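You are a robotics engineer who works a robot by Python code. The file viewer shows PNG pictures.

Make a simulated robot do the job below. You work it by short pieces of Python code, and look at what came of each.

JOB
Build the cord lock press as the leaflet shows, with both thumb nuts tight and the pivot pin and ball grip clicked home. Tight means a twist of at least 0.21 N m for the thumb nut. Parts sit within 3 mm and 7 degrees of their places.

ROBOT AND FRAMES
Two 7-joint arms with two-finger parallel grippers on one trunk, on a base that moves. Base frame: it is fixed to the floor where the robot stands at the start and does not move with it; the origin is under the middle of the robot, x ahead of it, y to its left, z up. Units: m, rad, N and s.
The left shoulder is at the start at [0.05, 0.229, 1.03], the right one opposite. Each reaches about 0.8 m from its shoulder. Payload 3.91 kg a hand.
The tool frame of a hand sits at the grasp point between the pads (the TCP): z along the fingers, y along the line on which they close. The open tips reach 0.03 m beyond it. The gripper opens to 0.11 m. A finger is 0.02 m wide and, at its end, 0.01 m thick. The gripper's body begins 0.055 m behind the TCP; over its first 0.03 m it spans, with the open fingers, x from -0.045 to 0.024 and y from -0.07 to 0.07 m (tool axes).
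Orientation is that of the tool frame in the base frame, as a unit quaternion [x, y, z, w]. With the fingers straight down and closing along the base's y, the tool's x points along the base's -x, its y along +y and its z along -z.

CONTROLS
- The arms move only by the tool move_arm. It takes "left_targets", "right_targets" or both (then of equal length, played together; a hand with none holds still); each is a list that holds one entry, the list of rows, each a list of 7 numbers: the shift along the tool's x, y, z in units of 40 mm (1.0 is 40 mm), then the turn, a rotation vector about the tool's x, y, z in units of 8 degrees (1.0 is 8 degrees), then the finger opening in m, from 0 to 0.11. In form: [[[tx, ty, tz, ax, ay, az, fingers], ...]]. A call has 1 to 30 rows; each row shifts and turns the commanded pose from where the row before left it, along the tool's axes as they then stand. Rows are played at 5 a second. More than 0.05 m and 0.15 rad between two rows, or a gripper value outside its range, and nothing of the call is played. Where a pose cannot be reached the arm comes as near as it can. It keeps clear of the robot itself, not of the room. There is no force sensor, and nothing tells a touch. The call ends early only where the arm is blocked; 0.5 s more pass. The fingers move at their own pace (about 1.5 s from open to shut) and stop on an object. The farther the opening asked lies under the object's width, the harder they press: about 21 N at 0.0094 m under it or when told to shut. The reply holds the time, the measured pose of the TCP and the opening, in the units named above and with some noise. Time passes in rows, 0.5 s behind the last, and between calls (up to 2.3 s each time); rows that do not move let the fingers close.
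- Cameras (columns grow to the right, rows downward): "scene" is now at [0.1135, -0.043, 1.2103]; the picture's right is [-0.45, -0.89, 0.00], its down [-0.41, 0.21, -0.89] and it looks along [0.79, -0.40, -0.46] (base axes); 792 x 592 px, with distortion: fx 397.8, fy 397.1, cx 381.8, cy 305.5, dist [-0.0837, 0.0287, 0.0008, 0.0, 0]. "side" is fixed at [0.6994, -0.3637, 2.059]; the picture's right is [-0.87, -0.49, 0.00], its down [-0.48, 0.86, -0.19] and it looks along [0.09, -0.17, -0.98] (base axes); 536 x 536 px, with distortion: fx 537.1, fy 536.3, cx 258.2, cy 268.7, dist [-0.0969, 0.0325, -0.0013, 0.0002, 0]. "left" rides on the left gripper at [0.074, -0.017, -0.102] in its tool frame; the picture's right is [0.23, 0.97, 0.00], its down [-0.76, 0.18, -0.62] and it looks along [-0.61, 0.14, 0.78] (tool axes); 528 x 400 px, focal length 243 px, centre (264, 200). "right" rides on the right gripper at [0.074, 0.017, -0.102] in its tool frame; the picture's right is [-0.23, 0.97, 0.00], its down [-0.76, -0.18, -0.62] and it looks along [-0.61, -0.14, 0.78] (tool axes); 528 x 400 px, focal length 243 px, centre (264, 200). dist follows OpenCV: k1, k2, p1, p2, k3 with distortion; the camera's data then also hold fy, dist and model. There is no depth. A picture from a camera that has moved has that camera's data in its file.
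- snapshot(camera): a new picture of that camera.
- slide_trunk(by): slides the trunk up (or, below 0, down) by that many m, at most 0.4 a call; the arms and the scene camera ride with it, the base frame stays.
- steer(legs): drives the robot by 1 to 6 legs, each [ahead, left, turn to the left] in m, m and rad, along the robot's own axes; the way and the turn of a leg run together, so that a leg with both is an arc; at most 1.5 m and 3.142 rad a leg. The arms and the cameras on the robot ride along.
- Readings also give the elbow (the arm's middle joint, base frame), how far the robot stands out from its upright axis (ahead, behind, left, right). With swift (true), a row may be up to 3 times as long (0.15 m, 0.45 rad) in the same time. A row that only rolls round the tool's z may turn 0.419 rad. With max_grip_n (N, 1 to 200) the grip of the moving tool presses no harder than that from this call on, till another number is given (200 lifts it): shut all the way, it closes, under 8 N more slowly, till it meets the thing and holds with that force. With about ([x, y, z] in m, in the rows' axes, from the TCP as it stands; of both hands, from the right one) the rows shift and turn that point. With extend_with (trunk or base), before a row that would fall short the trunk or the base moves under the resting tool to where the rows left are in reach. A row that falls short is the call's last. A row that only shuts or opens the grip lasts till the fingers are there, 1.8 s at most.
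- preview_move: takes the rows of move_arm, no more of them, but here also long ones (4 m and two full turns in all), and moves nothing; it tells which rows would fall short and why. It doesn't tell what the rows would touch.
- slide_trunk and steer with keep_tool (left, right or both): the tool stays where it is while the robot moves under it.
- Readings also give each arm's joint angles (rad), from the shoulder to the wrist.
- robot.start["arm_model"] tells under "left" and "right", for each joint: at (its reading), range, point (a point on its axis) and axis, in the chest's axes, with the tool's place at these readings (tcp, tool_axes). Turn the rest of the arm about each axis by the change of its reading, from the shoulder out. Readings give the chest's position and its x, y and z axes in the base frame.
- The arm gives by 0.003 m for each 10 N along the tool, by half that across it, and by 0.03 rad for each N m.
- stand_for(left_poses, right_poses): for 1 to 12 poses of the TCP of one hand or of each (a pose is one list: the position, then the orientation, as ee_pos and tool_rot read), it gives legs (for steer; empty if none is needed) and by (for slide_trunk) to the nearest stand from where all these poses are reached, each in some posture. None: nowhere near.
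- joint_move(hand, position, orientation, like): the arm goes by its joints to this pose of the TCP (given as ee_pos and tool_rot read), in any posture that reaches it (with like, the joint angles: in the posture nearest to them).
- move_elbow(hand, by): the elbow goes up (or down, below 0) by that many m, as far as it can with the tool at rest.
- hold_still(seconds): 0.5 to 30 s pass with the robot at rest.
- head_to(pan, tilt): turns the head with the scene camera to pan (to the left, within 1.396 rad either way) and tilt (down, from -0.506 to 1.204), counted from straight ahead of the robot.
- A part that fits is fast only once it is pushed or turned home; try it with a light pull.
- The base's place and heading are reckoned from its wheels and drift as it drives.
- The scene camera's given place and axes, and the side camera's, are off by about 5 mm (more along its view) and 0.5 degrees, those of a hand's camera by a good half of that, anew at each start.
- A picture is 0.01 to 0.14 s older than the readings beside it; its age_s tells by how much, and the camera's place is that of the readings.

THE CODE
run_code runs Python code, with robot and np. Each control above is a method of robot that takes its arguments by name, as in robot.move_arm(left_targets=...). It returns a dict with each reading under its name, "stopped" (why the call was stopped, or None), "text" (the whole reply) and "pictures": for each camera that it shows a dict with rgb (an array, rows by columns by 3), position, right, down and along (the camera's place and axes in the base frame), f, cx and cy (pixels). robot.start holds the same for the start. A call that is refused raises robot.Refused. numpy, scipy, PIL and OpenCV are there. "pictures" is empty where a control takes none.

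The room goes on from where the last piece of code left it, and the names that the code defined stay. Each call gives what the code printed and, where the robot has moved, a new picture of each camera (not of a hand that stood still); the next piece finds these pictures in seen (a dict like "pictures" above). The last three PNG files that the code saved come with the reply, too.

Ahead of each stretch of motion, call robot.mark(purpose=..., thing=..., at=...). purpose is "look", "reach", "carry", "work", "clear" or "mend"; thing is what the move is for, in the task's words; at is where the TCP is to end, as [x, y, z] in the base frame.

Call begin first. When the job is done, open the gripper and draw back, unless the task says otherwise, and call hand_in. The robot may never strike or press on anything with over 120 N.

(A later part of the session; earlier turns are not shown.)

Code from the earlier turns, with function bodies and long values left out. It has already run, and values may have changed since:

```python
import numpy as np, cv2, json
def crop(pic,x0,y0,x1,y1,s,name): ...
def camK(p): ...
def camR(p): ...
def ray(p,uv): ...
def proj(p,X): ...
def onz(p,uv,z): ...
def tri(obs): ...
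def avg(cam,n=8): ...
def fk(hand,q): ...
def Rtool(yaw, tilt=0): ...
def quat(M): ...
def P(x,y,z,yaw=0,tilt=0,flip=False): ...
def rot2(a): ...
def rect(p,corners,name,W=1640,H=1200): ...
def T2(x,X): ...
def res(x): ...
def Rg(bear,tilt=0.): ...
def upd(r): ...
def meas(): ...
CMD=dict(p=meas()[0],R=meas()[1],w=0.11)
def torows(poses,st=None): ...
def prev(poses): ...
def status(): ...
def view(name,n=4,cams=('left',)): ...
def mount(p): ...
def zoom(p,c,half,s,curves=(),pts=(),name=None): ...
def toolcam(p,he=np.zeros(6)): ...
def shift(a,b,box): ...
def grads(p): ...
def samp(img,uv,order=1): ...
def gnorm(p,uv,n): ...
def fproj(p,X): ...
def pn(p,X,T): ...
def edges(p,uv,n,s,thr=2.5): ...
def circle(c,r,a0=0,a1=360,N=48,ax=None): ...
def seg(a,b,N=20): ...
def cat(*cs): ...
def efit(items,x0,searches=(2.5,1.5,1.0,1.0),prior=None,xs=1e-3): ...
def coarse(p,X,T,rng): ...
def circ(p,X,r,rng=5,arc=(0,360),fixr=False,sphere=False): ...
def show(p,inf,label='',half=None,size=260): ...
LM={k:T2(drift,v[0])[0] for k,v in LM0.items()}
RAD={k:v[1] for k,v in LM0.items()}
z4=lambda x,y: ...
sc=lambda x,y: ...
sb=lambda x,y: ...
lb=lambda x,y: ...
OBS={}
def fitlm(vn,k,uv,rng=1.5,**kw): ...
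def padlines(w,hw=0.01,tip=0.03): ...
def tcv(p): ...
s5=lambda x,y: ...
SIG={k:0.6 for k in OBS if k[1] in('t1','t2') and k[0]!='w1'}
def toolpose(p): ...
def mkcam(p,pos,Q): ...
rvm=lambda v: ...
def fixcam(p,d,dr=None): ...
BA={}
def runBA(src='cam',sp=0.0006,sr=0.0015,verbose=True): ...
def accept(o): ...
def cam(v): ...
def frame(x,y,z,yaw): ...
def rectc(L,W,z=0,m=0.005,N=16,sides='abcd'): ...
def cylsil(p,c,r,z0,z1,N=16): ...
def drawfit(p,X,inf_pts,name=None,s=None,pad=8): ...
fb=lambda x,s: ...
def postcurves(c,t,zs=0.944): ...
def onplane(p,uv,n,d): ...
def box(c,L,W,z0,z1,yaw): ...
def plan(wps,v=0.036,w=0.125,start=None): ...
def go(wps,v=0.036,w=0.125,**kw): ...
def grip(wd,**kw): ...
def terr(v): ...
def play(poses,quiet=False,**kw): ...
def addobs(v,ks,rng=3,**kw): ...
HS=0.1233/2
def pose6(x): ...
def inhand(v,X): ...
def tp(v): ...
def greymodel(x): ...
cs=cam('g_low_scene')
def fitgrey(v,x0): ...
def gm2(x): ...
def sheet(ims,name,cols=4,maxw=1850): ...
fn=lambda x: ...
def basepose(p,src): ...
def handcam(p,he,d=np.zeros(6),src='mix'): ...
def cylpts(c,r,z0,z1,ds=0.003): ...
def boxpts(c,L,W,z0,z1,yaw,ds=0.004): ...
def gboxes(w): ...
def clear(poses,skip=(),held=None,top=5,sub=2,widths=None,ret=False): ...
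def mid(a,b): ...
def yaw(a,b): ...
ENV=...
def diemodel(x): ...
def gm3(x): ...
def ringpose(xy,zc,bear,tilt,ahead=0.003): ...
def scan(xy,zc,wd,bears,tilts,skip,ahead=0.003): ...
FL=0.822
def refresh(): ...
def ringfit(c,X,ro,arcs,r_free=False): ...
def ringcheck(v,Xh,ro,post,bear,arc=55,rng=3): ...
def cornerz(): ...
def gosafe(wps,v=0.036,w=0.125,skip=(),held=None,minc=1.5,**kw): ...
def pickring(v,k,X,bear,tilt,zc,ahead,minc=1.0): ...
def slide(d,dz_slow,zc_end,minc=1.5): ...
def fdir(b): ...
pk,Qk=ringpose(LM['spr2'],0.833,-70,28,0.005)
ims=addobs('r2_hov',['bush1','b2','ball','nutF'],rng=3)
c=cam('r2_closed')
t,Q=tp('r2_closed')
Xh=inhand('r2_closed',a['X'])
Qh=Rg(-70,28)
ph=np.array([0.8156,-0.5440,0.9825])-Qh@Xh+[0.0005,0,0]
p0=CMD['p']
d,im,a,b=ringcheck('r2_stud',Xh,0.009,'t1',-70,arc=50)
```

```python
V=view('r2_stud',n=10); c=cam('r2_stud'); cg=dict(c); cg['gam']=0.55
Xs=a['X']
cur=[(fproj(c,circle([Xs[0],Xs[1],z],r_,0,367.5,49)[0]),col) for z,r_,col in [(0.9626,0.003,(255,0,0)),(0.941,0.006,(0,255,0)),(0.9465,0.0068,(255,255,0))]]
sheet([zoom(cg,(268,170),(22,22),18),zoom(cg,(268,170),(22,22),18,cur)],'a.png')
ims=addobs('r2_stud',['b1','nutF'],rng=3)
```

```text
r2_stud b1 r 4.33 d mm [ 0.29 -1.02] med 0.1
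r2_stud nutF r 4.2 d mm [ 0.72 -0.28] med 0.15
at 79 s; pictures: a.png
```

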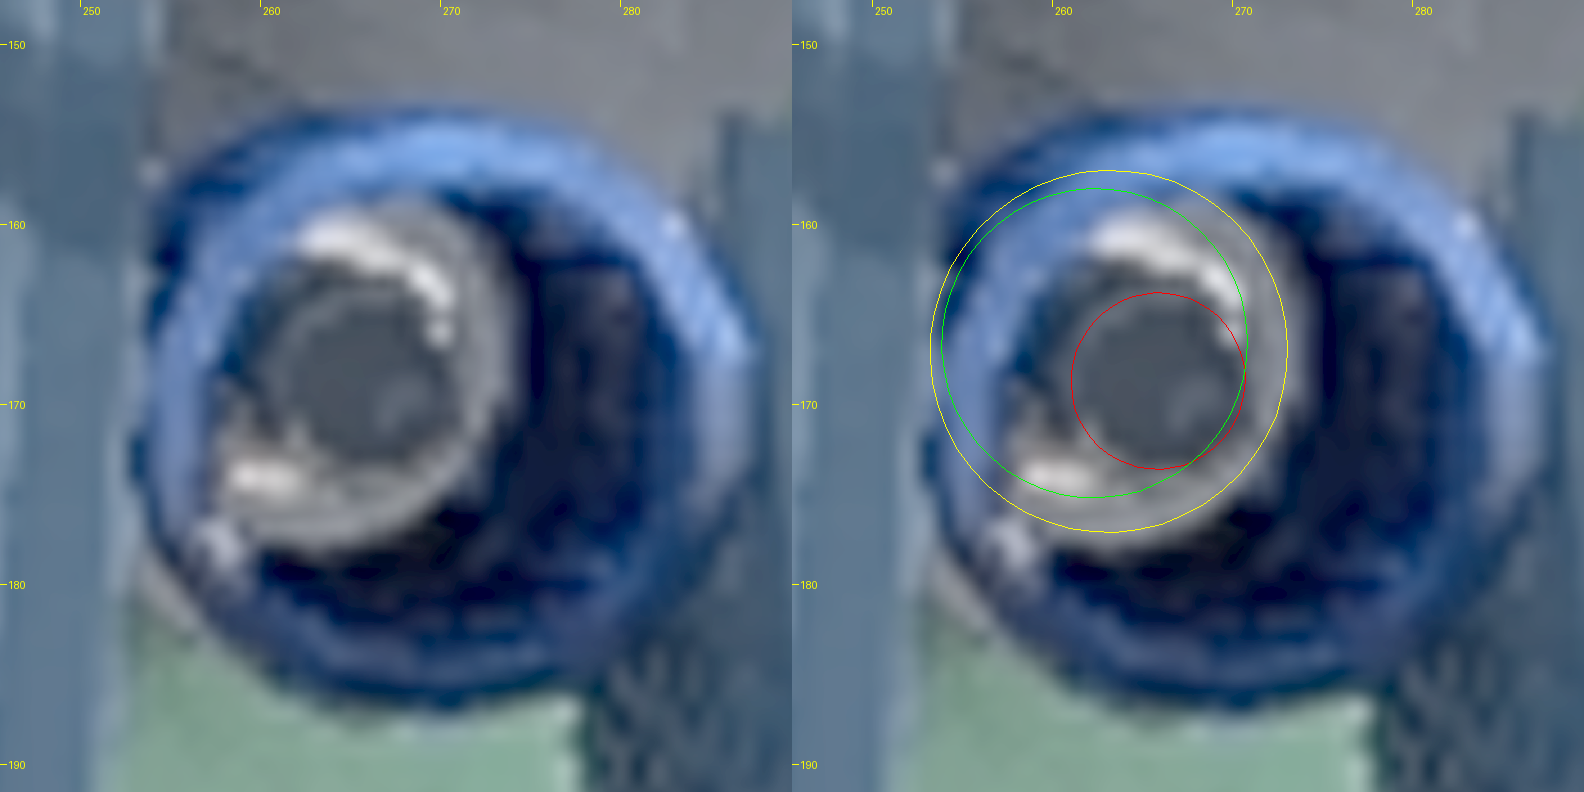

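```python
slide([0.0001,0.0],0.014,cornerz()-0.0855)
V=view('r2_low',n=2)
grip(0.032)
V=view('r2_rel',n=2)
ims=[zoom(cam(v),(280,180),(55,50),6) for v in ['r2_low','r2_rel']]
ENV['sr_a']=cylpts(LM['t1'],.0092,.86,.896)
accept(runBA('mix',sp=0.0006,sr=0.002,verbose=False)); refresh()
a=ringfit(cam('r2_hov'),LM['spr1'],0.009,[(0,360)],True); print(LM['spr1'],a['X'])
pk,Qk=ringpose(LM['spr1'],0.833,8,28,0.005)
p0=CMD['p']
robot.mark(purpose='reach',thing='second spring',at=pk.tolist())
gosafe([(p0-fdir(-70)*0.028+[0,0,0.03],None,None,0.02),([0.835,-0.44,0.965],Rg(-35,28),0.036),(pk+[-0.008,-0.004,0.075],Qk),(pk+[0,0,0.045],Qk)])
V=view('r1_hov'); c=cam('r1_hov')
a=ringfit(c,LM['spr1'],0.009,[(8-70,8+70),(188-70,188+70)],True); print(a['X'],a['r'],a['med'],LM['spr1'])
sheet(ims+[zoom(c,fproj(c,LM['spr1'])[0],(24,24),12,[a['curve']])],'a.png')
```

```text
clear [('post1', 'tip+', 1.8, '9/20'), ('sp_a', 'tip-', 10.4, '20/20'), ('die', 'tip+', 17.2, '20/20'), ('grey', 'tip-', 20.4, '20/20')]
t 81.4 tcp [ 0.8128 -0.5341  0.9019] err mm [ 0.4 -0.7  0.3] rot mrad [ 4.8 -2.9  0.5] w 0.018 q [1.286, 1.778, -1.716, 1.677, -1.393, 0.672, -0.325] elb [0.6166, -0.232, 1.1947] chest [0.1339, -0.4644, 1.1842]  
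t 81.9 tcp [ 0.8128 -0.534   0.9017] err mm [ 0.4 -0.6  0.1] rot mrad [ 4.8 -2.9  0.5] w 0.0315 q [1.286, 1.778, -1.716, 1.677, -1.393, 0.672, -0.325] elb [0.6141, -0.2307, 1.1928] chest [0.134, -0.4645, 1.1842]  
[ 0.9033 -0.3675  0.8598] [ 0.9027 -0.3675  0.8598]
clear [('sr_a', 'tip+', 6.4, '1/32'), ('post1', 'tip+', 9.3, '1/32'), ('sp_a', 'tip+', 13.9, '1/32'), ('spr1', 'tip-', 19.4, '32/32')]
t 85.6 tcp [ 0.8937 -0.3697  0.9097] err mm [ 0.6 -0.7  0.5] rot mrad [-1.3 -1.4 -1.8] w 0.036 q [1.201, 1.887, -1.686, 1.583, -1.963, 0.857, 1.201] elb [0.5952, -0.2102, 1.2108] chest [0.134, -0.4644, 1.1844]  
[ 0.9033 -0.3681  0.8598] 0.009004308554777527 0.1758667857553119 [ 0.9033 -0.3675  0.8598]
at 86 s; pictures: scene, left, side, a.png
```

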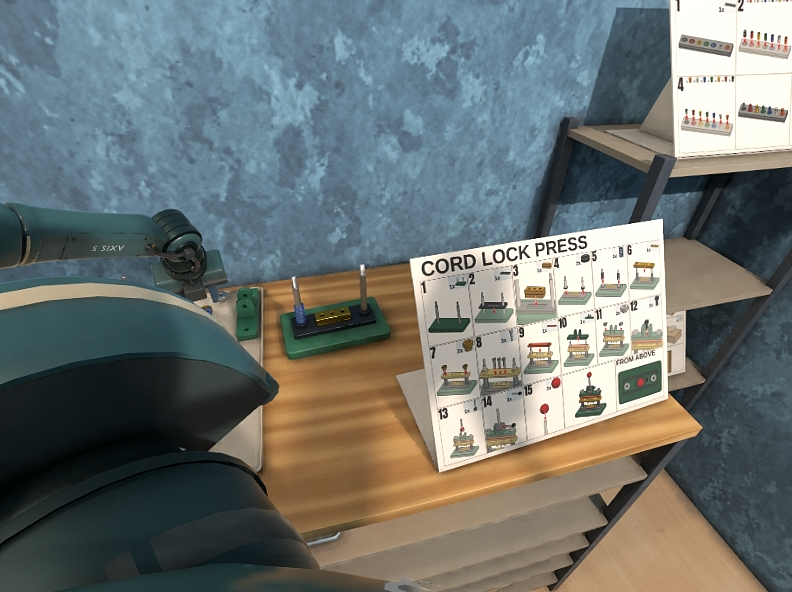

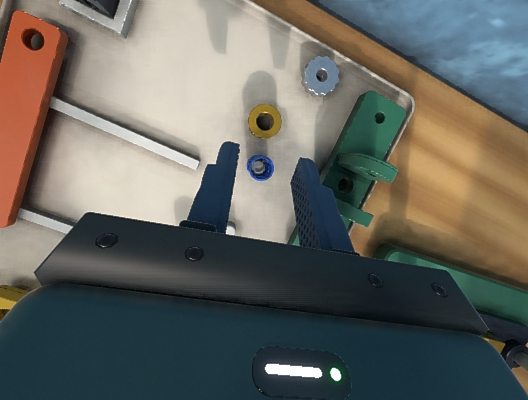

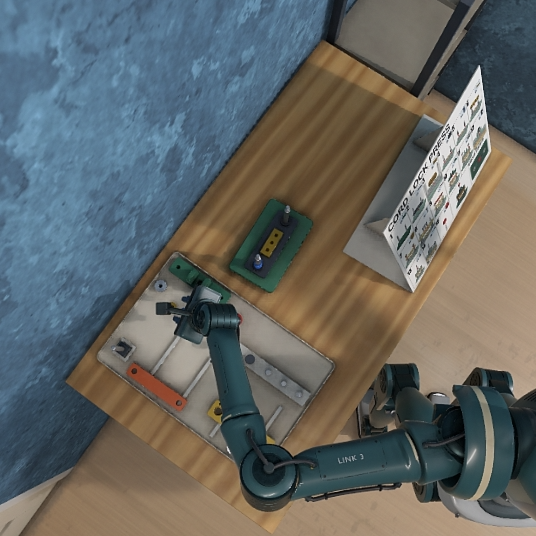

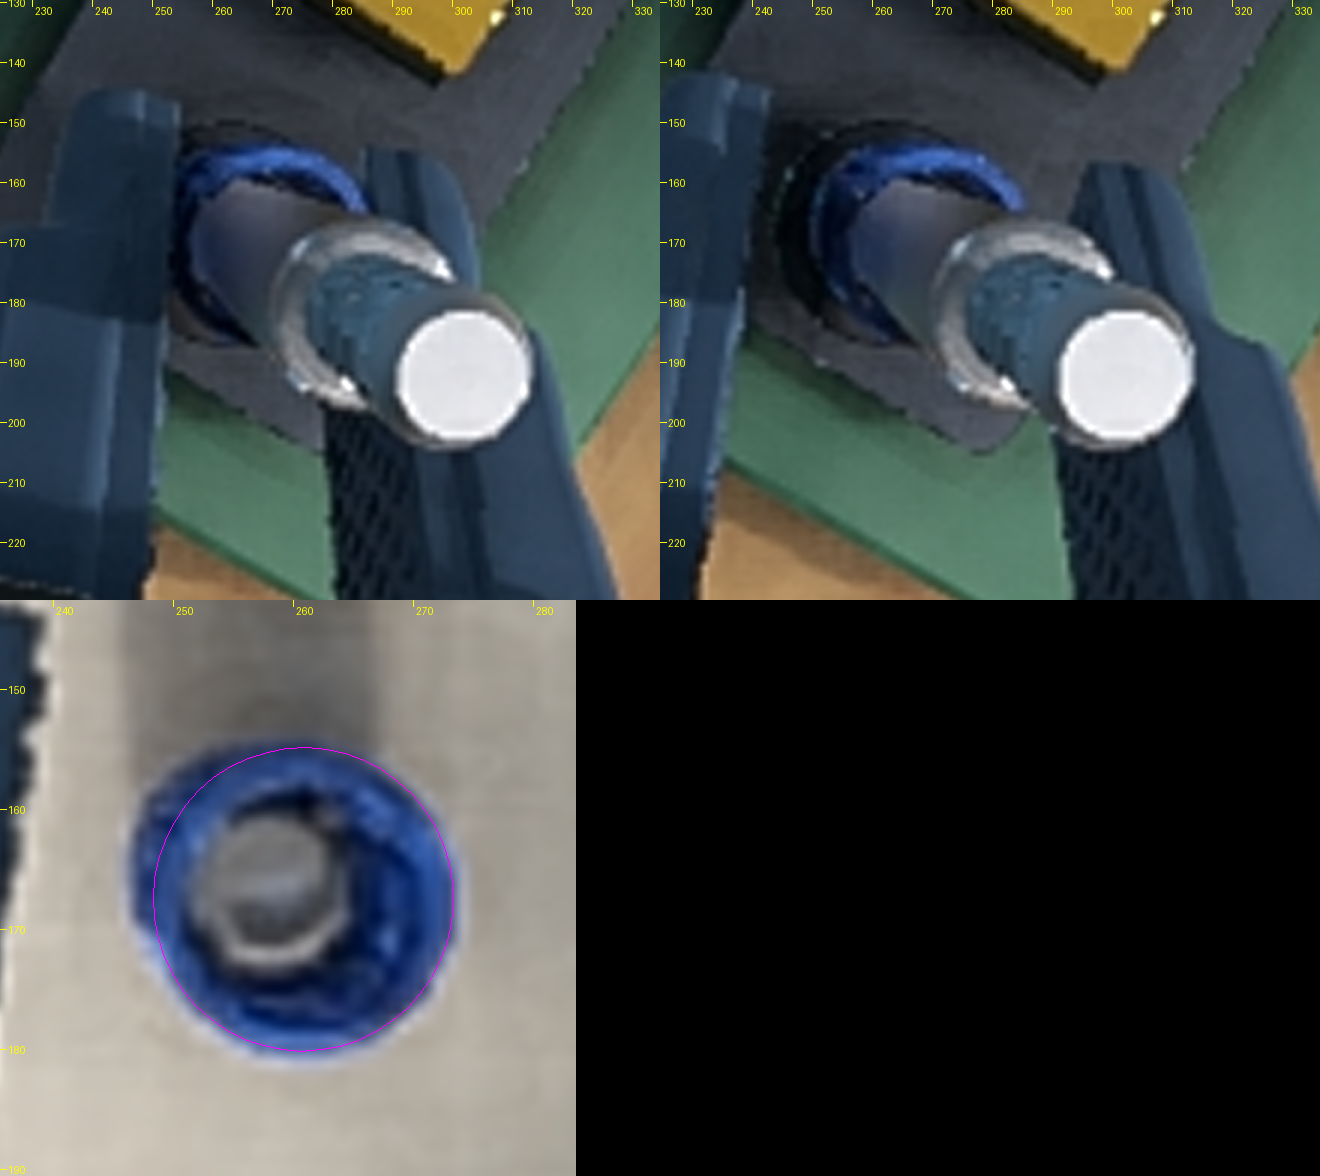

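```python
ims=addobs('r1_hov',['bush1','b1','nutF','o1'],rng=3)
ENV['peg2']=cylpts(LM['spr2'],.0055,FL,.84)
pickring('r1_hov','spr1',a['X'],8,28,0.833,0.005)
ENV['peg1']=cylpts(LM['spr1'],.0055,FL,.84)
V=view('r1_closed',n=3); c=cam('r1_closed'); t,Q=tp('r1_closed')
a=ringfit(c,np.array([*a['X'][:2],0.8595]),0.009,[(8-50,8+50),(188-50,188+50)]); Xh=inhand('r1_closed',a['X']); print(Xh,a['r'],a['med'])
ims.append(zoom(c,fproj(c,a['X'])[0],(28,26),8,[a['curve']],a['pts'][0])); sheet(ims,'a.png',5)
Xh[1]=0
Qh=Rg(-60,28); ph=np.array([0.8153,-0.6680,0.9825])-Qh@Xh
robot.mark(purpose='carry',thing='second spring',at=(ph-[0,0,0.085]).tolist())
p0=CMD['p']
gosafe([(p0+[0,0,0.04],None,None,0.018),([0.86,-0.52,1.03],Rg(-30,28)),(ph+[0,0,0.030],Qh),(ph,None,None,0.009)],minc=1.0)
V=view('r1_stud',n=8); d,im,a,b=ringcheck('r1_stud',Xh,0.009,'t2',-60,arc=50)
c=cam('r1_stud'); cg=dict(c); cg['gam']=0.55; Xs=a['X']
cur=[(fproj(c,circle([Xs[0],Xs[1],z],r_,0,367.5,49)[0]),col) for z,r_,col in [(0.9626,0.003,(255,0,0)),(0.941,0.006,(0,255,0)),(0.9465,0.0072,(255,255,0))]]
sheet([zoom(cg,(268,170),(22,22),16),zoom(cg,(268,170),(22,22),16,cur+[a['curve']])],'b.png')
```

```text
r1_hov bush1 r 6.64 d mm [ 0.26 -0.88] med 0.12
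r1_hov b1 r 4.34 d mm [ 0.3  -0.93] med 0.12
r1_hov nutF r 4.37 d mm [ 0.44 -0.83] med 0.21
r1_hov o1 r 6.7 d mm [-0.26 -1.36] med 0.14
clear [('spr1', 'tip+', 8.3, '6/10'), ('floor', 'tip+', 10.8, '10/10'), ('bush1', 'tip-', 13.2, '10/10'), ('bracket', 'fing+', 16.6, '5/10')]
t 86.8 tcp [ 0.8936 -0.3704  0.8653] err mm [ 0.4 -1.5  1.3] rot mrad [-0.7 -3.3 -3.7] w 0.036 q [1.155, 1.808, -1.787, 1.522, -2.005, 0.728, 1.299] elb [0.6136, -0.2242, 1.2039] chest [0.134, -0.4645, 1.1844]  
t 87.6 tcp [ 0.8936 -0.3703  0.8653] err mm [ 0.4 -1.4  1.3] rot mrad [-0.7 -3.3 -3.7] w 0.0179 q [1.155, 1.808, -1.787, 1.52, -2.005, 0.728, 1.299] elb [0.6136, -0.2242, 1.2039] chest [0.134, -0.4645, 1.1844]  
[0.0069 0.0001 0.0091] 0.009148965036397063 0.1467943302065686
clear [('peg1', 'tip-', 3.5, '1/34'), ('post2', 'tip-', 4.4, '32/34'), ('bush1', 'tip-', 10.0, '1/34'), ('floor', 'tip+', 13.9, '1/34')]
t 91.4 tcp [ 0.8101 -0.6598  0.988 ] err mm [ 0.  -0.8  0.7] rot mrad [0.1 1.5 2.5] w 0.0178 q [1.201, 1.51, -1.258, 1.658, -1.71, 1.038, 0.244] elb [0.6545, -0.3026, 1.171] chest [0.133, -0.4647, 1.1809]  
ring [ 0.8148 -0.6686  0.9828] 8.97 0.2 post [ 0.8147 -0.6681  0.9627] 0.13 corr mm [-0.1395  0.4049]
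at 91 s; pictures: scene, left, side, a.png, b.png
```

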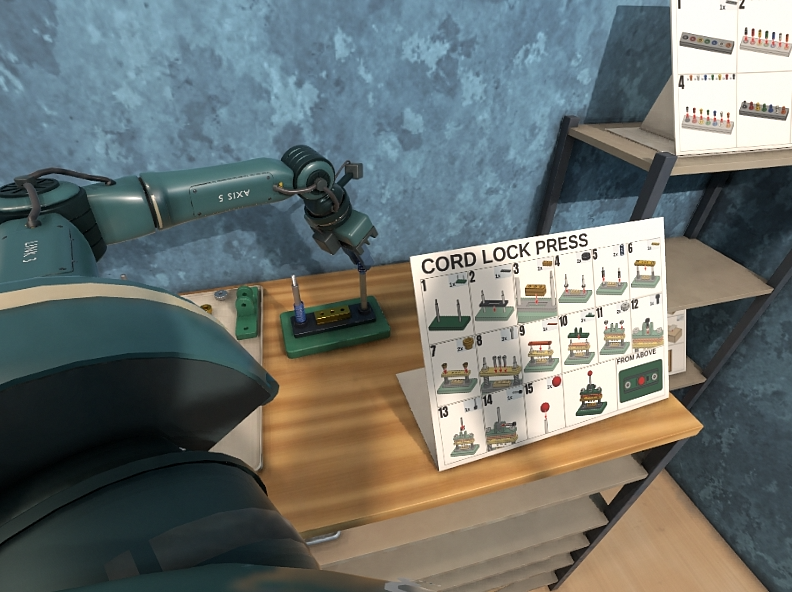

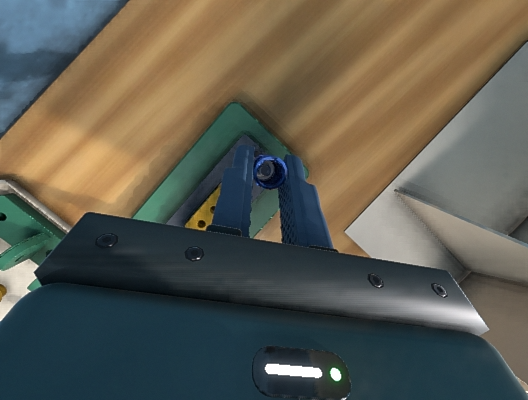

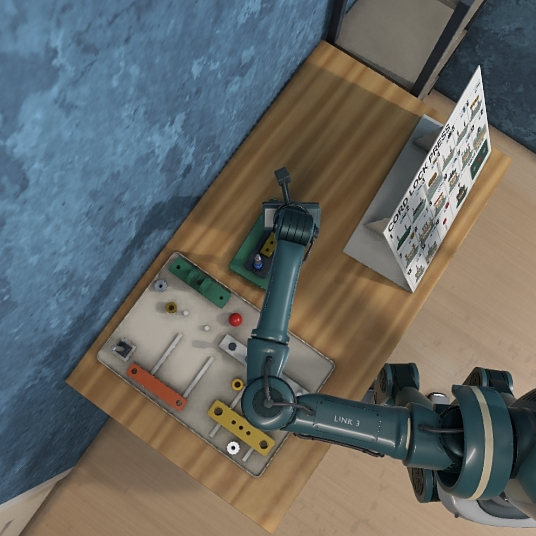

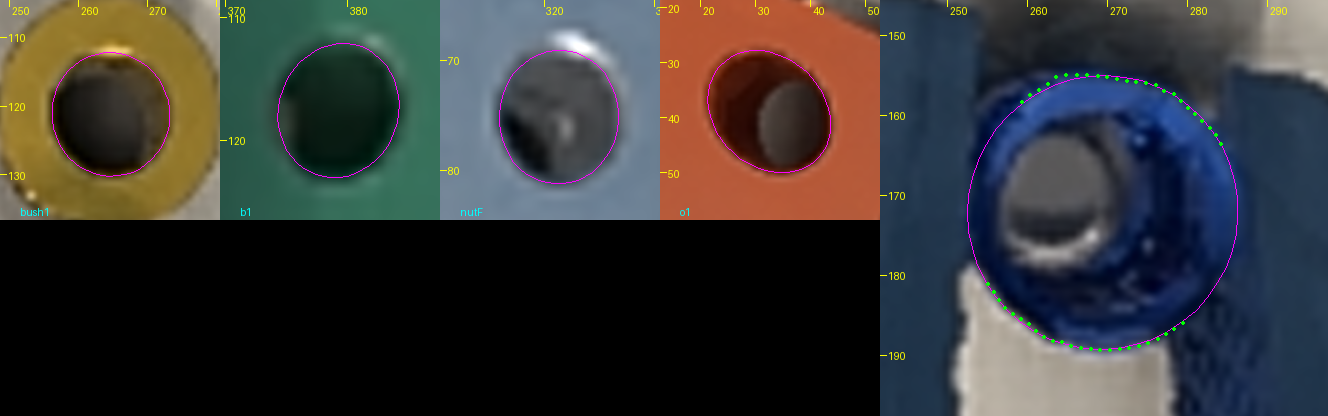

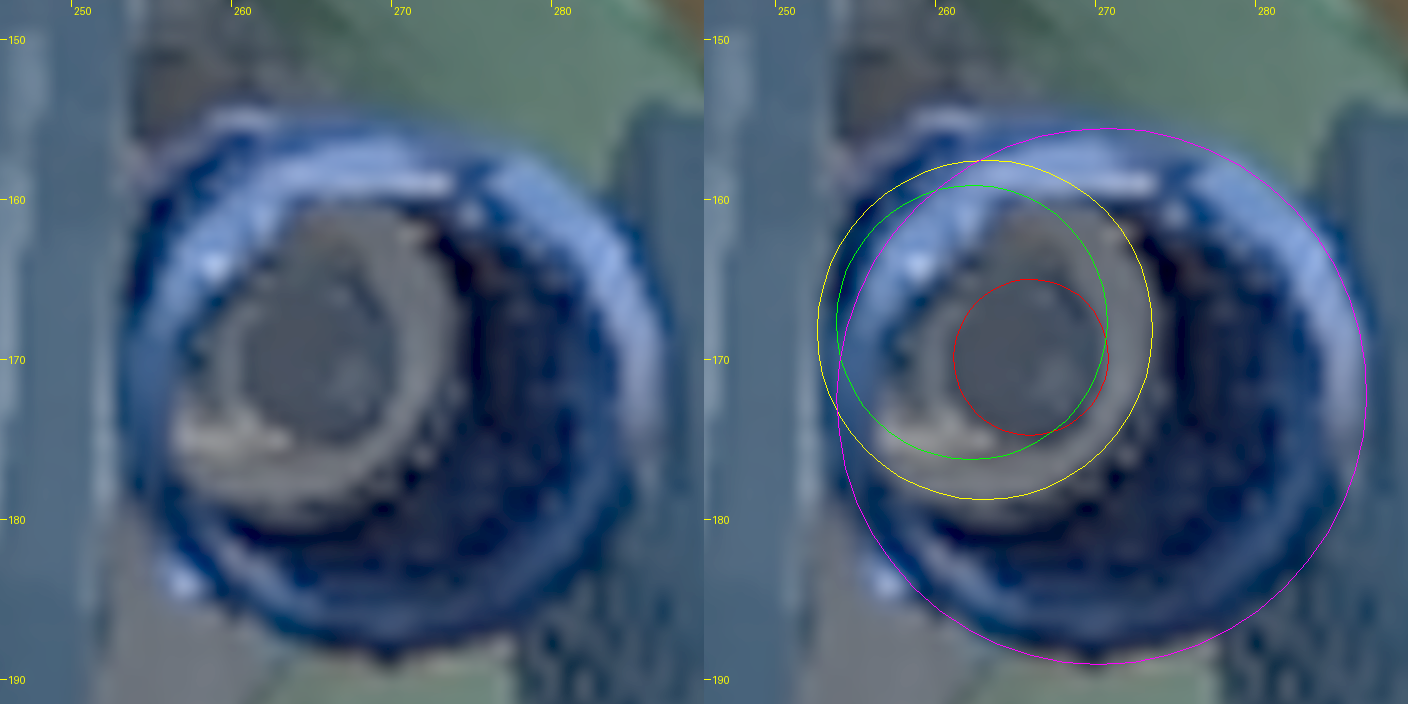

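```python
slide([-0.0001,0.0003],0.014,cornerz()-0.0855,minc=0.5)
grip(0.032)
ENV['sr_b']=cylpts(LM['t2'],.0092,.86,.896)
accept(runBA('mix',sp=0.0006,sr=0.002,verbose=False)); refresh()
yc=mid('y1','y2'); print(yc,LM['nutN'],np.degrees(yaw('y1','y2')))
p0=CMD['p']
robot.mark(purpose='reach',thing='yellow punch plate',at=[yc[0],yc[1],0.868])
gosafe([(p0-fdir(-60)*0.016+[0,0,0.045],None,None,0.025),([0.76,-0.60,1.0],Rg(-55,24),0.052),([0.69,-0.38,1.0],Rg(-25,8)),([yc[0],yc[1],0.945],Rg(-4.9))])
V=view('y_hov',cams=('left','scene')); c=cam('y_hov')
RAD.update(y3=.0042,y4=.0042,y5=.0042)
ims=addobs('y_hov',['y1','y2','y3','y4','y5','nutN','bush2','p1','p2'],rng=4)
sheet([zoom(c,(264,135),(220,135),3)]+ims,'a.png',9)
```

```text
clear [('post2', 'tip-', 2.3, '9/20'), ('sp_b', 'tip-', 10.7, '20/20'), ('die', 'tip-', 17.5, '20/20'), ('grey', 'tip+', 20.6, '20/20')]
t 93.7 tcp [ 0.8101 -0.6585  0.9025] err mm [0.1 0.2 0.7] rot mrad [3.  2.6 3.6] w 0.0178 q [1.047, 1.456, -1.346, 1.599, -1.773, 0.805, 0.281] elb [0.6548, -0.3152, 1.1581] chest [0.1329, -0.4646, 1.1809]  
t 94.3 tcp [ 0.8101 -0.6584  0.9024] err mm [0.1 0.3 0.6] rot mrad [3.  2.6 3.6] w 0.032 q [1.047, 1.456, -1.346, 1.599, -1.773, 0.805, 0.281] elb [0.6548, -0.3152, 1.1581] chest [0.133, -0.4647, 1.1809]  
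[ 0.6624 -0.2133  0.8443] [ 0.6545 -0.1666  0.8367] -4.858580894729567
clear [('sr_b', 'tip-', 6.5, '1/36'), ('post2', 'tip-', 9.5, '1/36'), ('sp_b', 'tip-', 15.2, '1/36'), ('die', 'tip-', 17.7, '1/36')]
t 98.6 tcp [ 0.6629 -0.215   0.9447] err mm [ 0.5 -1.7 -0.3] rot mrad [-4.   0.2 -0.5] w 0.0516 q [0.988, 2.562, -1.773, 2.005, -1.281, 0.908, 0.312] elb [0.4353, -0.137, 1.3127] chest [0.1329, -0.4647, 1.1813]  
y_hov y1 r 9.76 d mm [-2.04  0.28] med 0.12
y_hov y2 r 9.55 d mm [-1.53 -0.53] med 0.11
y_hov y3 r 4.79 d mm [-2.19  0.23] med 0.13
y_hov y4 r 4.58 d mm [-2.17  0.23] med 0.09
y_hov y5 r 4.55 d mm [-1.97 -0.03] med 0.1
y_hov nutN r 4.45 d mm [-2.57 -0.14] med 0.1
y_hov bush2 r 6.8 d mm [-1.05  0.18] med 0.13
y_hov p1 r 5.74 d mm [-1.01  1.02] med 0.2
y_hov p2 r 5.73 d mm [-1.38  0.54] med 0.13
at 99 s; pictures: scene, left, side, a.png
```

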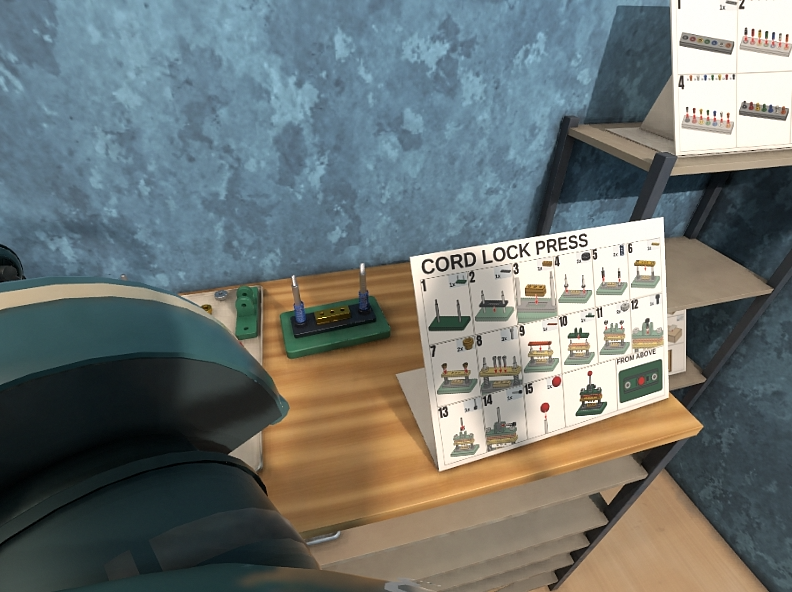

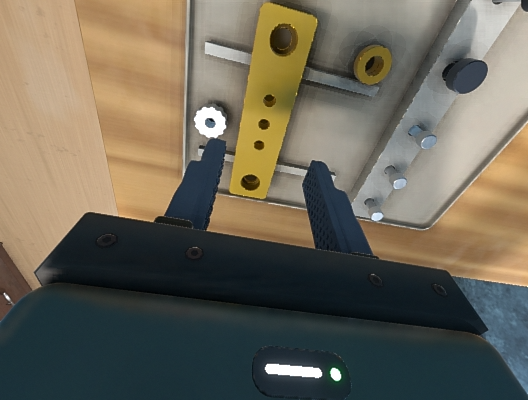

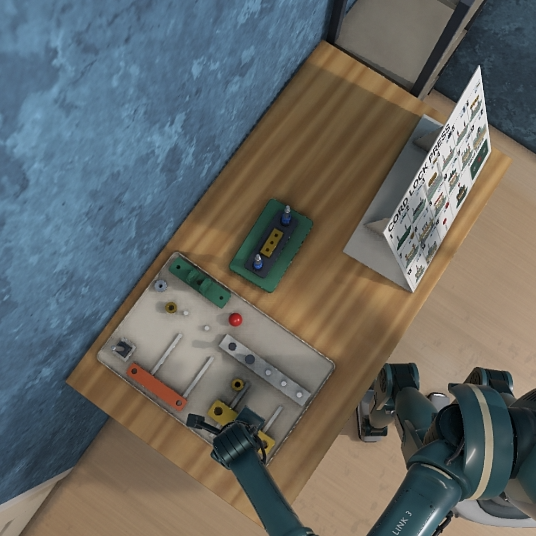

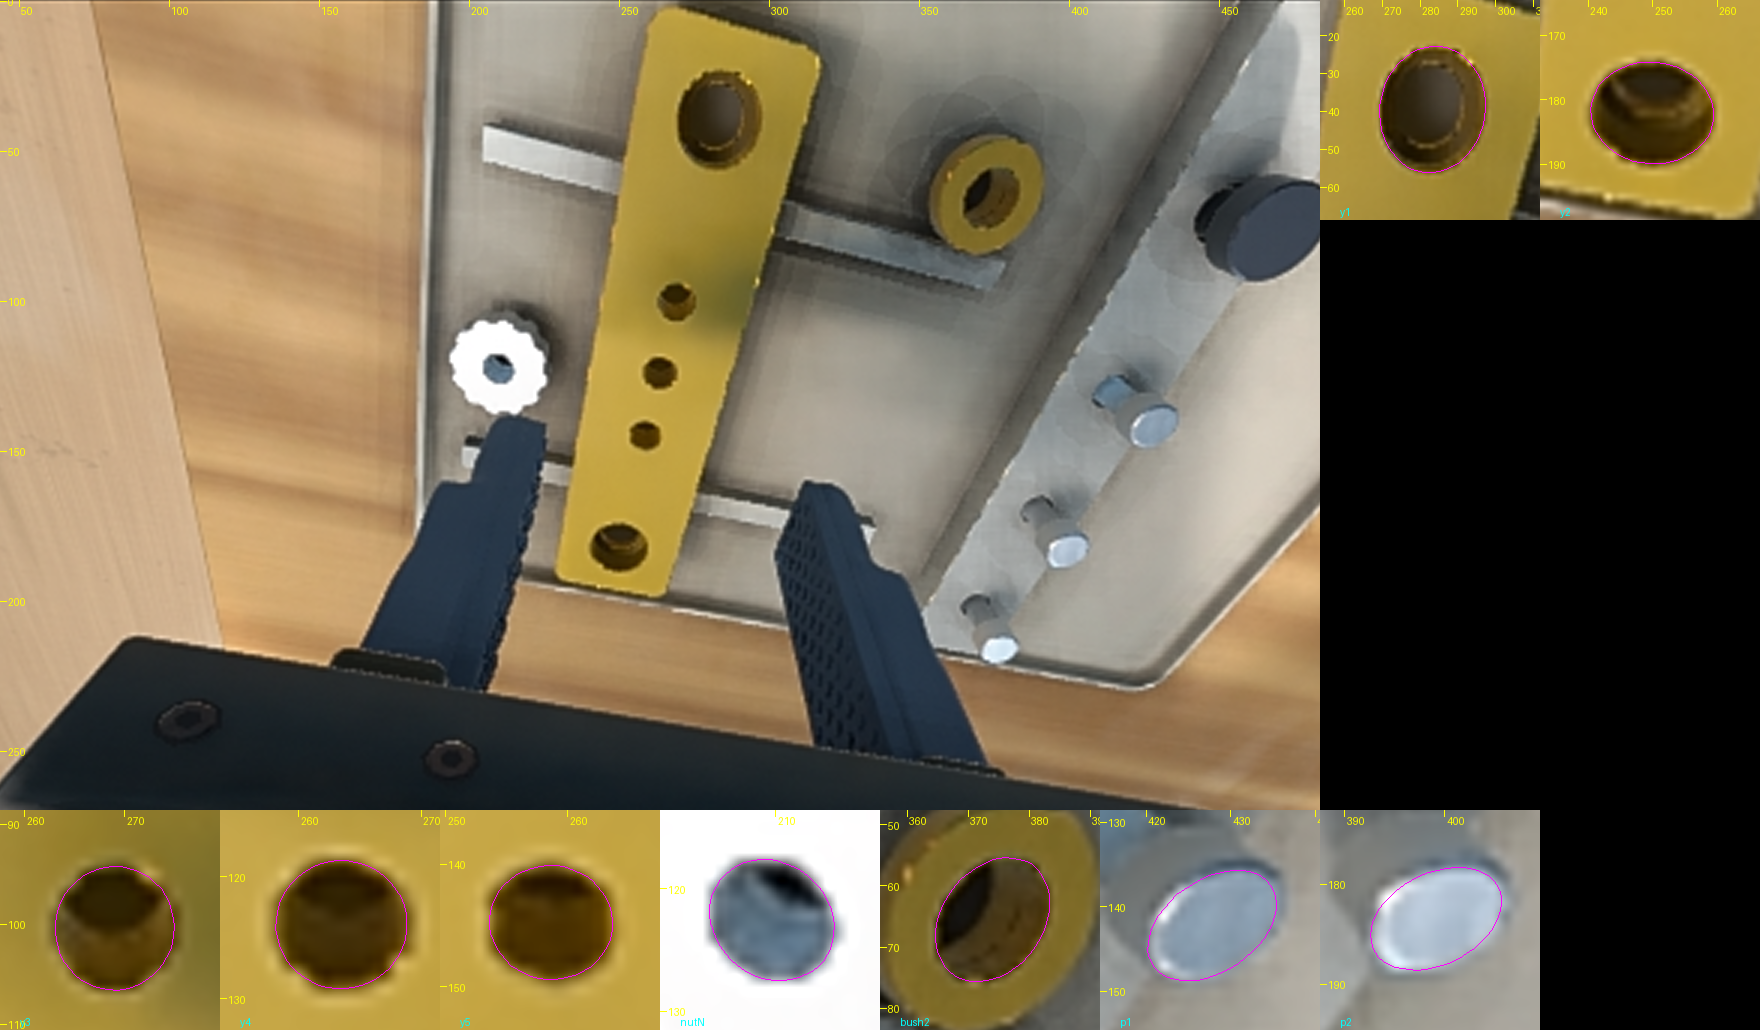

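```python
for k in ['p1','p2']: SIG[('y_hov',k)]=0.5
accept(runBA('mix',sp=0.0006,sr=0.002,verbose=False)); refresh(); print(BA['he'],BA['hv']['y_hov']); c=cam('y_hov')
for k in ['y1','y2','y4','nutN','bush2','p1','p2','p3']: print(k,LM[k])
def ymodel(x,far=True):
    L,W,rb,rs,sp_=x[6:11]
    cs_=[seg([0.016,s*W/2,0],[0.068,s*W/2,0],20) for s in(1,-1)]+[seg([-0.05,s*W/2,0],[-0.018,s*W/2,0],12) for s in(1,-1)]+[seg([L/2,-0.014,0],[L/2,0.005,0],10),circle([HS,0,0],rb)]+[circle([s*sp_,0,0],rs,N=20) for s in(-1,0,1)]
    if far: cs_+=[circle([-HS,0,0],rb),seg([-L/2,-0.014,0],[-L/2,0.014,0],10)]
    return pose6(x)(cat(*cs_))
yc=mid('y1','y2')
x,inf=efit([(c,ymodel)],[*yc,yaw('y1','y2'),0,0,0.158,0.040,0.0096,0.0045,0.0198],(2.5,1.5,1,1),prior=lambda x:np.r_[x[4:6]*1e3]); print(x,np.degrees(x[3]),inf['med']); xy_=x
h1=pose6(x)((np.array([[HS,0,0.]]),np.zeros((1,3))))[0][0]
fn=lambda q:circle([h1[0],h1[1],q[0]],q[1])
q,i2=efit([(c,fn)],[h1[2]-0.010,0.0075],(1.5,1,1)); print('step',h1[2]-q[0],q[1],i2['med'])
sheet([drawfit(c,ymodel(x)[0],np.vstack([inf['pts'][0]]),s=4),zoom(c,fproj(c,h1)[0],(22,22),12,[fproj(c,fn(q)[0])])],'a.png')
ENV['yellow']=boxpts(x[:2],x[6],x[7],.831,x[2],x[3])
for dx in (0,0.006,0.012):
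  for wd in (0.046,0.052):
    print(dx,wd,clear([(np.array([x[0],x[1],0.865])+fdir(-4.9)*dx,Rg(np.degrees(x[3])),wd)],sub=0,ret=True)[:3])
```

```text
[-0.001  -0.0017 -0.0003  0.0031  0.0042 -0.0043] [ 0.0013 -0.     -0.     -0.0006 -0.0007 -0.0027]
y1 [ 0.7234 -0.2185  0.844 ]
y2 [ 0.6003 -0.2085  0.844 ]
y4 [ 0.6619 -0.2135  0.8441]
nutN [ 0.6535 -0.1667  0.8366]
bush2 [ 0.717  -0.29    0.8403]
p1 [ 0.6727 -0.3484  0.8623]
p2 [ 0.6312 -0.3447  0.8624]
p3 [ 0.5898 -0.3418  0.8624]
[ 0.662  -0.2135  0.8441 -0.0806  0.     -0.0001  0.1589  0.0397  0.0097  0.0047  0.0198] -4.618883250783566 0.1315766992786127
step 0.011126781478443148 0.00726251247139349 0.19585213574802887
0 0.046 [('nutN', 'tip-', np.float64(-0.5), '1/1'), ('yellow', 'tip+', np.float64(3.2), '1/1'), ('floor', 'tip+', np.float64(13.0), '1/1')]
0 0.052 [('nutN', 'tip-', np.float64(-2.6), '1/1'), ('yellow', 'tip+', np.float64(6.2), '1/1'), ('floor', 'tip+', np.float64(13.0), '1/1')]
0.006 0.046 [('nutN', 'tip-', np.float64(1.0), '1/1'), ('yellow', 'tip-', np.float64(3.1), '1/1'), ('floor', 'tip+', np.float64(13.0), '1/1')]
0.006 0.052 [('nutN', 'tip-', np.float64(-0.1), '1/1'), ('yellow', 'tip-', np.float64(6.1), '1/1'), ('floor', 'tip+', np.float64(13.0), '1/1')]
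0.012 0.046 [('yellow', 'tip-', np.float64(3.1), '1/1'), ('nutN', 'tip-', np.float64(4.8), '1/1'), ('floor', 'tip+', np.float64(13.0), '1/1')]
0.012 0.052 [('nutN', 'tip-', np.float64(3.0), '1/1'), ('yellow', 'tip-', np.float64(6.1), '1/1'), ('floor', 'tip+', np.float64(13.0), '1/1')]
at 99 s; pictures: a.png
```

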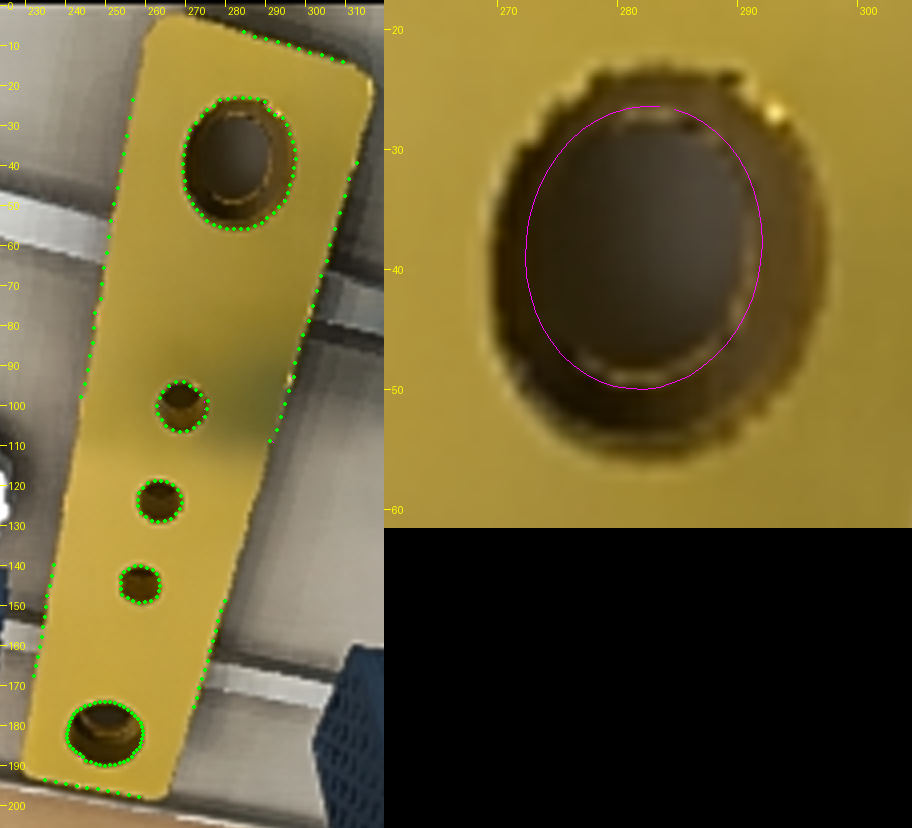

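```python
off=tp('y_hov')[0]-CMD['p']; print(off)
yb=np.degrees(xy_[3]); tgt=np.array([xy_[0],xy_[1],0.8662])+fdir(yb)*0.009-off*[1,1,0.5]
gosafe([(tgt+[0,0,0.02],Rg(yb),0.047),(tgt,None,None,0.01)],v=0.025)
grip(0.0); del ENV['yellow']
V=view('y_closed',n=3); c=cam('y_closed'); t,Q=tp('y_closed')
ym=lambda x: ymodel(x,False)
x,inf=efit([(c,ym)],xy_,(3,2,1,1),prior=lambda x:np.r_[(x[6:]-xy_[6:])*1e4,x[4:6]*100]); Xh=inhand('y_closed',x[:3]); print(x[:6],Xh,inf['med'])
im=drawfit(c,ym(x)[0],inf['pts'][0],s=3)
Qh=Rg(-90.1); PC=np.array([0.8152,-0.6046])
ph=np.array([PC[0],PC[1],0.9615])-Qh@Xh
robot.mark(purpose='carry',thing='yellow punch plate',at=(ph-[0,0,0.05]).tolist())
p0=CMD['p']
gosafe([(p0+[0,0,0.06],None,None,0.025),([0.75,-0.43,1.02],Rg(-50)),(ph+[0,0,0.026],Qh),(ph,None,None,0.009)])
V=view('y_stud',cams=('left','scene')); c=cam('y_stud'); t,Q=tp('y_stud')
x,inf=efit([(c,ym)],np.r_[t+Q@Xh,-np.pi/2,0,0,xy_[6:]],(3,2,1,1),prior=lambda x:np.r_[(x[6:]-xy_[6:])*1e4,x[4:6]*30]); print(x[:6],np.degrees(x[3]),inhand('y_stud',x[:3]),inf['med']); xs_=x
b=circ(c,LM['t2'],0.003,rng=4,fixr=True); print('t2',b['X'],b['med'])
print('holes',pose6(x)((np.array([[-HS,0,0],[HS,0,0]]),np.zeros((2,3))))[0])
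cs=cam('y_stud_scene')
sheet([im,drawfit(c,ym(x)[0],inf['pts'][0],s=3),zoom(c,b['uv'],(30,30),8,[b['curve']]),zoom(cs,(328,285),(55,40),7.5)],'a.png')
```

```text
[ 0.0015 -0.001  -0.0001]
clear [('nutN', 'tip-', 1.4, '11/12'), ('yellow', 'tip+', 2.8, '9/12'), ('floor', 'tip+', 14.3, '12/12'), ('rails', 'tip-', 22.2, '12/12')]
Traceback (most recent call last):
  File "code53", line 4, in <module>
    gosafe([(tgt+[0,0,0.02],Rg(yb),0.047),(tgt,None,None,0.01)],v=0.025)
    ~~~~~~^^^^^^^^^^^^^^^^^^^^^^^^^^^^^^^^^^^^^^^^^^^^^^^^^^^^^^^^^^^^^^
  File "code43", line 7, in gosafe
    if cl[0][2]<minc: raise RuntimeError('too close')
                      ^^^^^^^^^^^^^^^^^^^^^^^^^^^^^^^
RuntimeError: too close
at 99 s; pictures: scene, side
```

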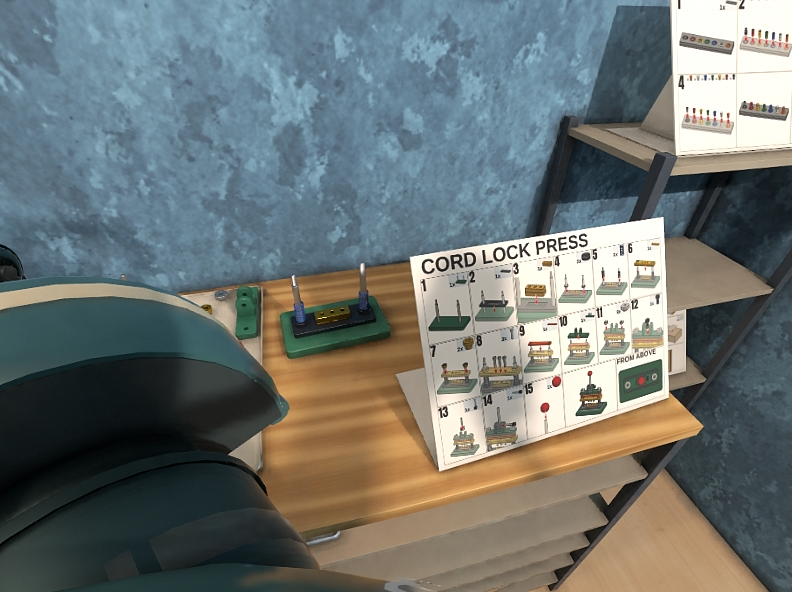

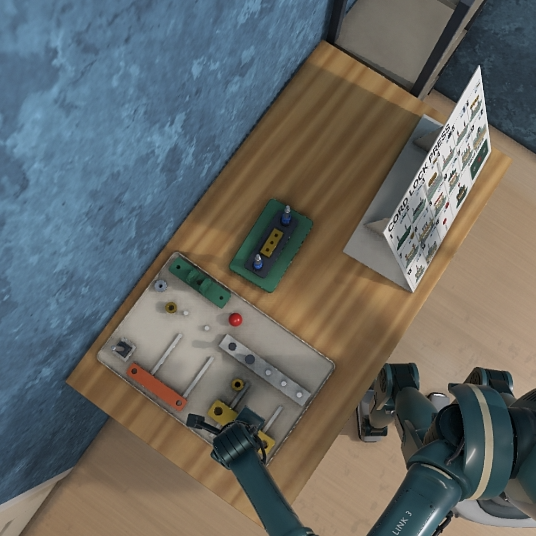

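```python
tgt=np.array([xy_[0],xy_[1],0.8668])+fdir(yb)*0.010-off*[1,1,0.5]
gosafe([(tgt+[0,0,0.02],Rg(yb),0.047),(tgt,None,None,0.01)],v=0.025)
grip(0.0); del ENV['yellow']
V=view('y_closed',n=3); c=cam('y_closed'); t,Q=tp('y_closed')
ym=lambda x: ymodel(x,False)
x,inf=efit([(c,ym)],xy_,(3,2,1,1),prior=lambda x:np.r_[(x[6:]-xy_[6:])*1e4,x[4:6]*100]); Xh=inhand('y_closed',x[:3]); print(x[:6],Xh,inf['med'])
im=drawfit(c,ym(x)[0],inf['pts'][0],s=3)
assert inf['med']<0.4
Qh=Rg(-90.1); PC=np.array([0.8152,-0.6046])
ph=np.array([PC[0],PC[1],0.9615])-Qh@Xh
robot.mark(purpose='carry',thing='yellow punch plate',at=(ph-[0,0,0.05]).tolist())
p0=CMD['p']
gosafe([(p0+[0,0,0.06],None,None,0.025),([0.75,-0.43,1.02],Rg(-50)),(ph+[0,0,0.024],Qh)])
V=view('y_over',cams=('left','scene')); c=cam('y_over'); t,Q=tp('y_over')
x,inf=efit([(c,ym)],np.r_[t+Q@Xh,-np.pi/2,0,0,xy_[6:]],(3,2,1,1),prior=lambda x:np.r_[(x[6:]-xy_[6:])*1e4,x[4:6]*30]); print(x[:6],np.degrees(x[3]),inhand('y_over',x[:3]),inf['med']); xs_=x
b=circ(c,LM['t2'],0.003,rng=3,fixr=True); print('t2',b['X'],b['med'])
print('holes',pose6(x)((np.array([[-HS,0,0],[HS,0,0]]),np.zeros((2,3))))[0])
cs=cam('y_over_scene')
sheet([im,drawfit(c,ym(x)[0],inf['pts'][0],s=3),zoom(c,b['uv'],(30,30),8,[b['curve']]),zoom(cs,(328,275),(55,40),7.5)],'a.png')
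```

```text
clear [('nutN', 'tip-', 1.6, '12/12'), ('yellow', 'tip+', 2.8, '9/12'), ('floor', 'tip+', 14.9, '12/12'), ('rails', 'tip-', 21.3, '12/12')]
t 100.1 tcp [ 0.6715 -0.2151  0.8672] err mm [ 1.  -1.8  0.3] rot mrad [ 1.9 -2.1 -5.4] w 0.0468 q [1.031, 2.37, -1.984, 1.911, -1.389, 0.712, 0.4] elb [0.4837, -0.1415, 1.2811] chest [0.133, -0.4647, 1.1813]  
t 101.1 tcp [ 0.6716 -0.215   0.8673] err mm [ 1.1 -1.7  0.4] rot mrad [ 3.9 -2.2 -5.4] w 0.0398 q [1.031, 2.368, -1.983, 1.913, -1.391, 0.712, 0.401] elb [0.4837, -0.1415, 1.2811] chest [0.133, -0.4647, 1.1813]  
[ 0.6619 -0.2134  0.8445 -0.0868  0.0015 -0.0004] [-0.0091  0.      0.0224] 0.18948939390515265
clear [('nutN', 'tip-', 5.9, '1/34'), ('floor', 'tip+', 19.9, '1/34'), ('post1', 'tip-', 23.2, '29/34'), ('rails', 'tip-', 23.3, '1/34')]
t 104.9 tcp [ 0.8151 -0.6151  1.0086] err mm [-0.1 -1.4  0.7] rot mrad [ 1.4  1.4 -1.1] w 0.0398 q [0.934, 1.255, -0.665, 1.358, -1.82, 1.812, -0.476] elb [0.6639, -0.3637, 1.1307] chest [0.1331, -0.4635, 1.1829]  
[ 0.8152 -0.6051  0.9852 -1.5751  0.0185  0.0025] -90.24463086278077 [-0.0091  0.0003  0.0225] 0.22711854059919662
t2 [ 0.815  -0.6663  0.9629] 0.2044441973361459
holes [[ 0.8155 -0.5434  0.9854]
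 [ 0.815  -0.6667  0.985 ]]
at 105 s; pictures: scene, left, side, a.png
```

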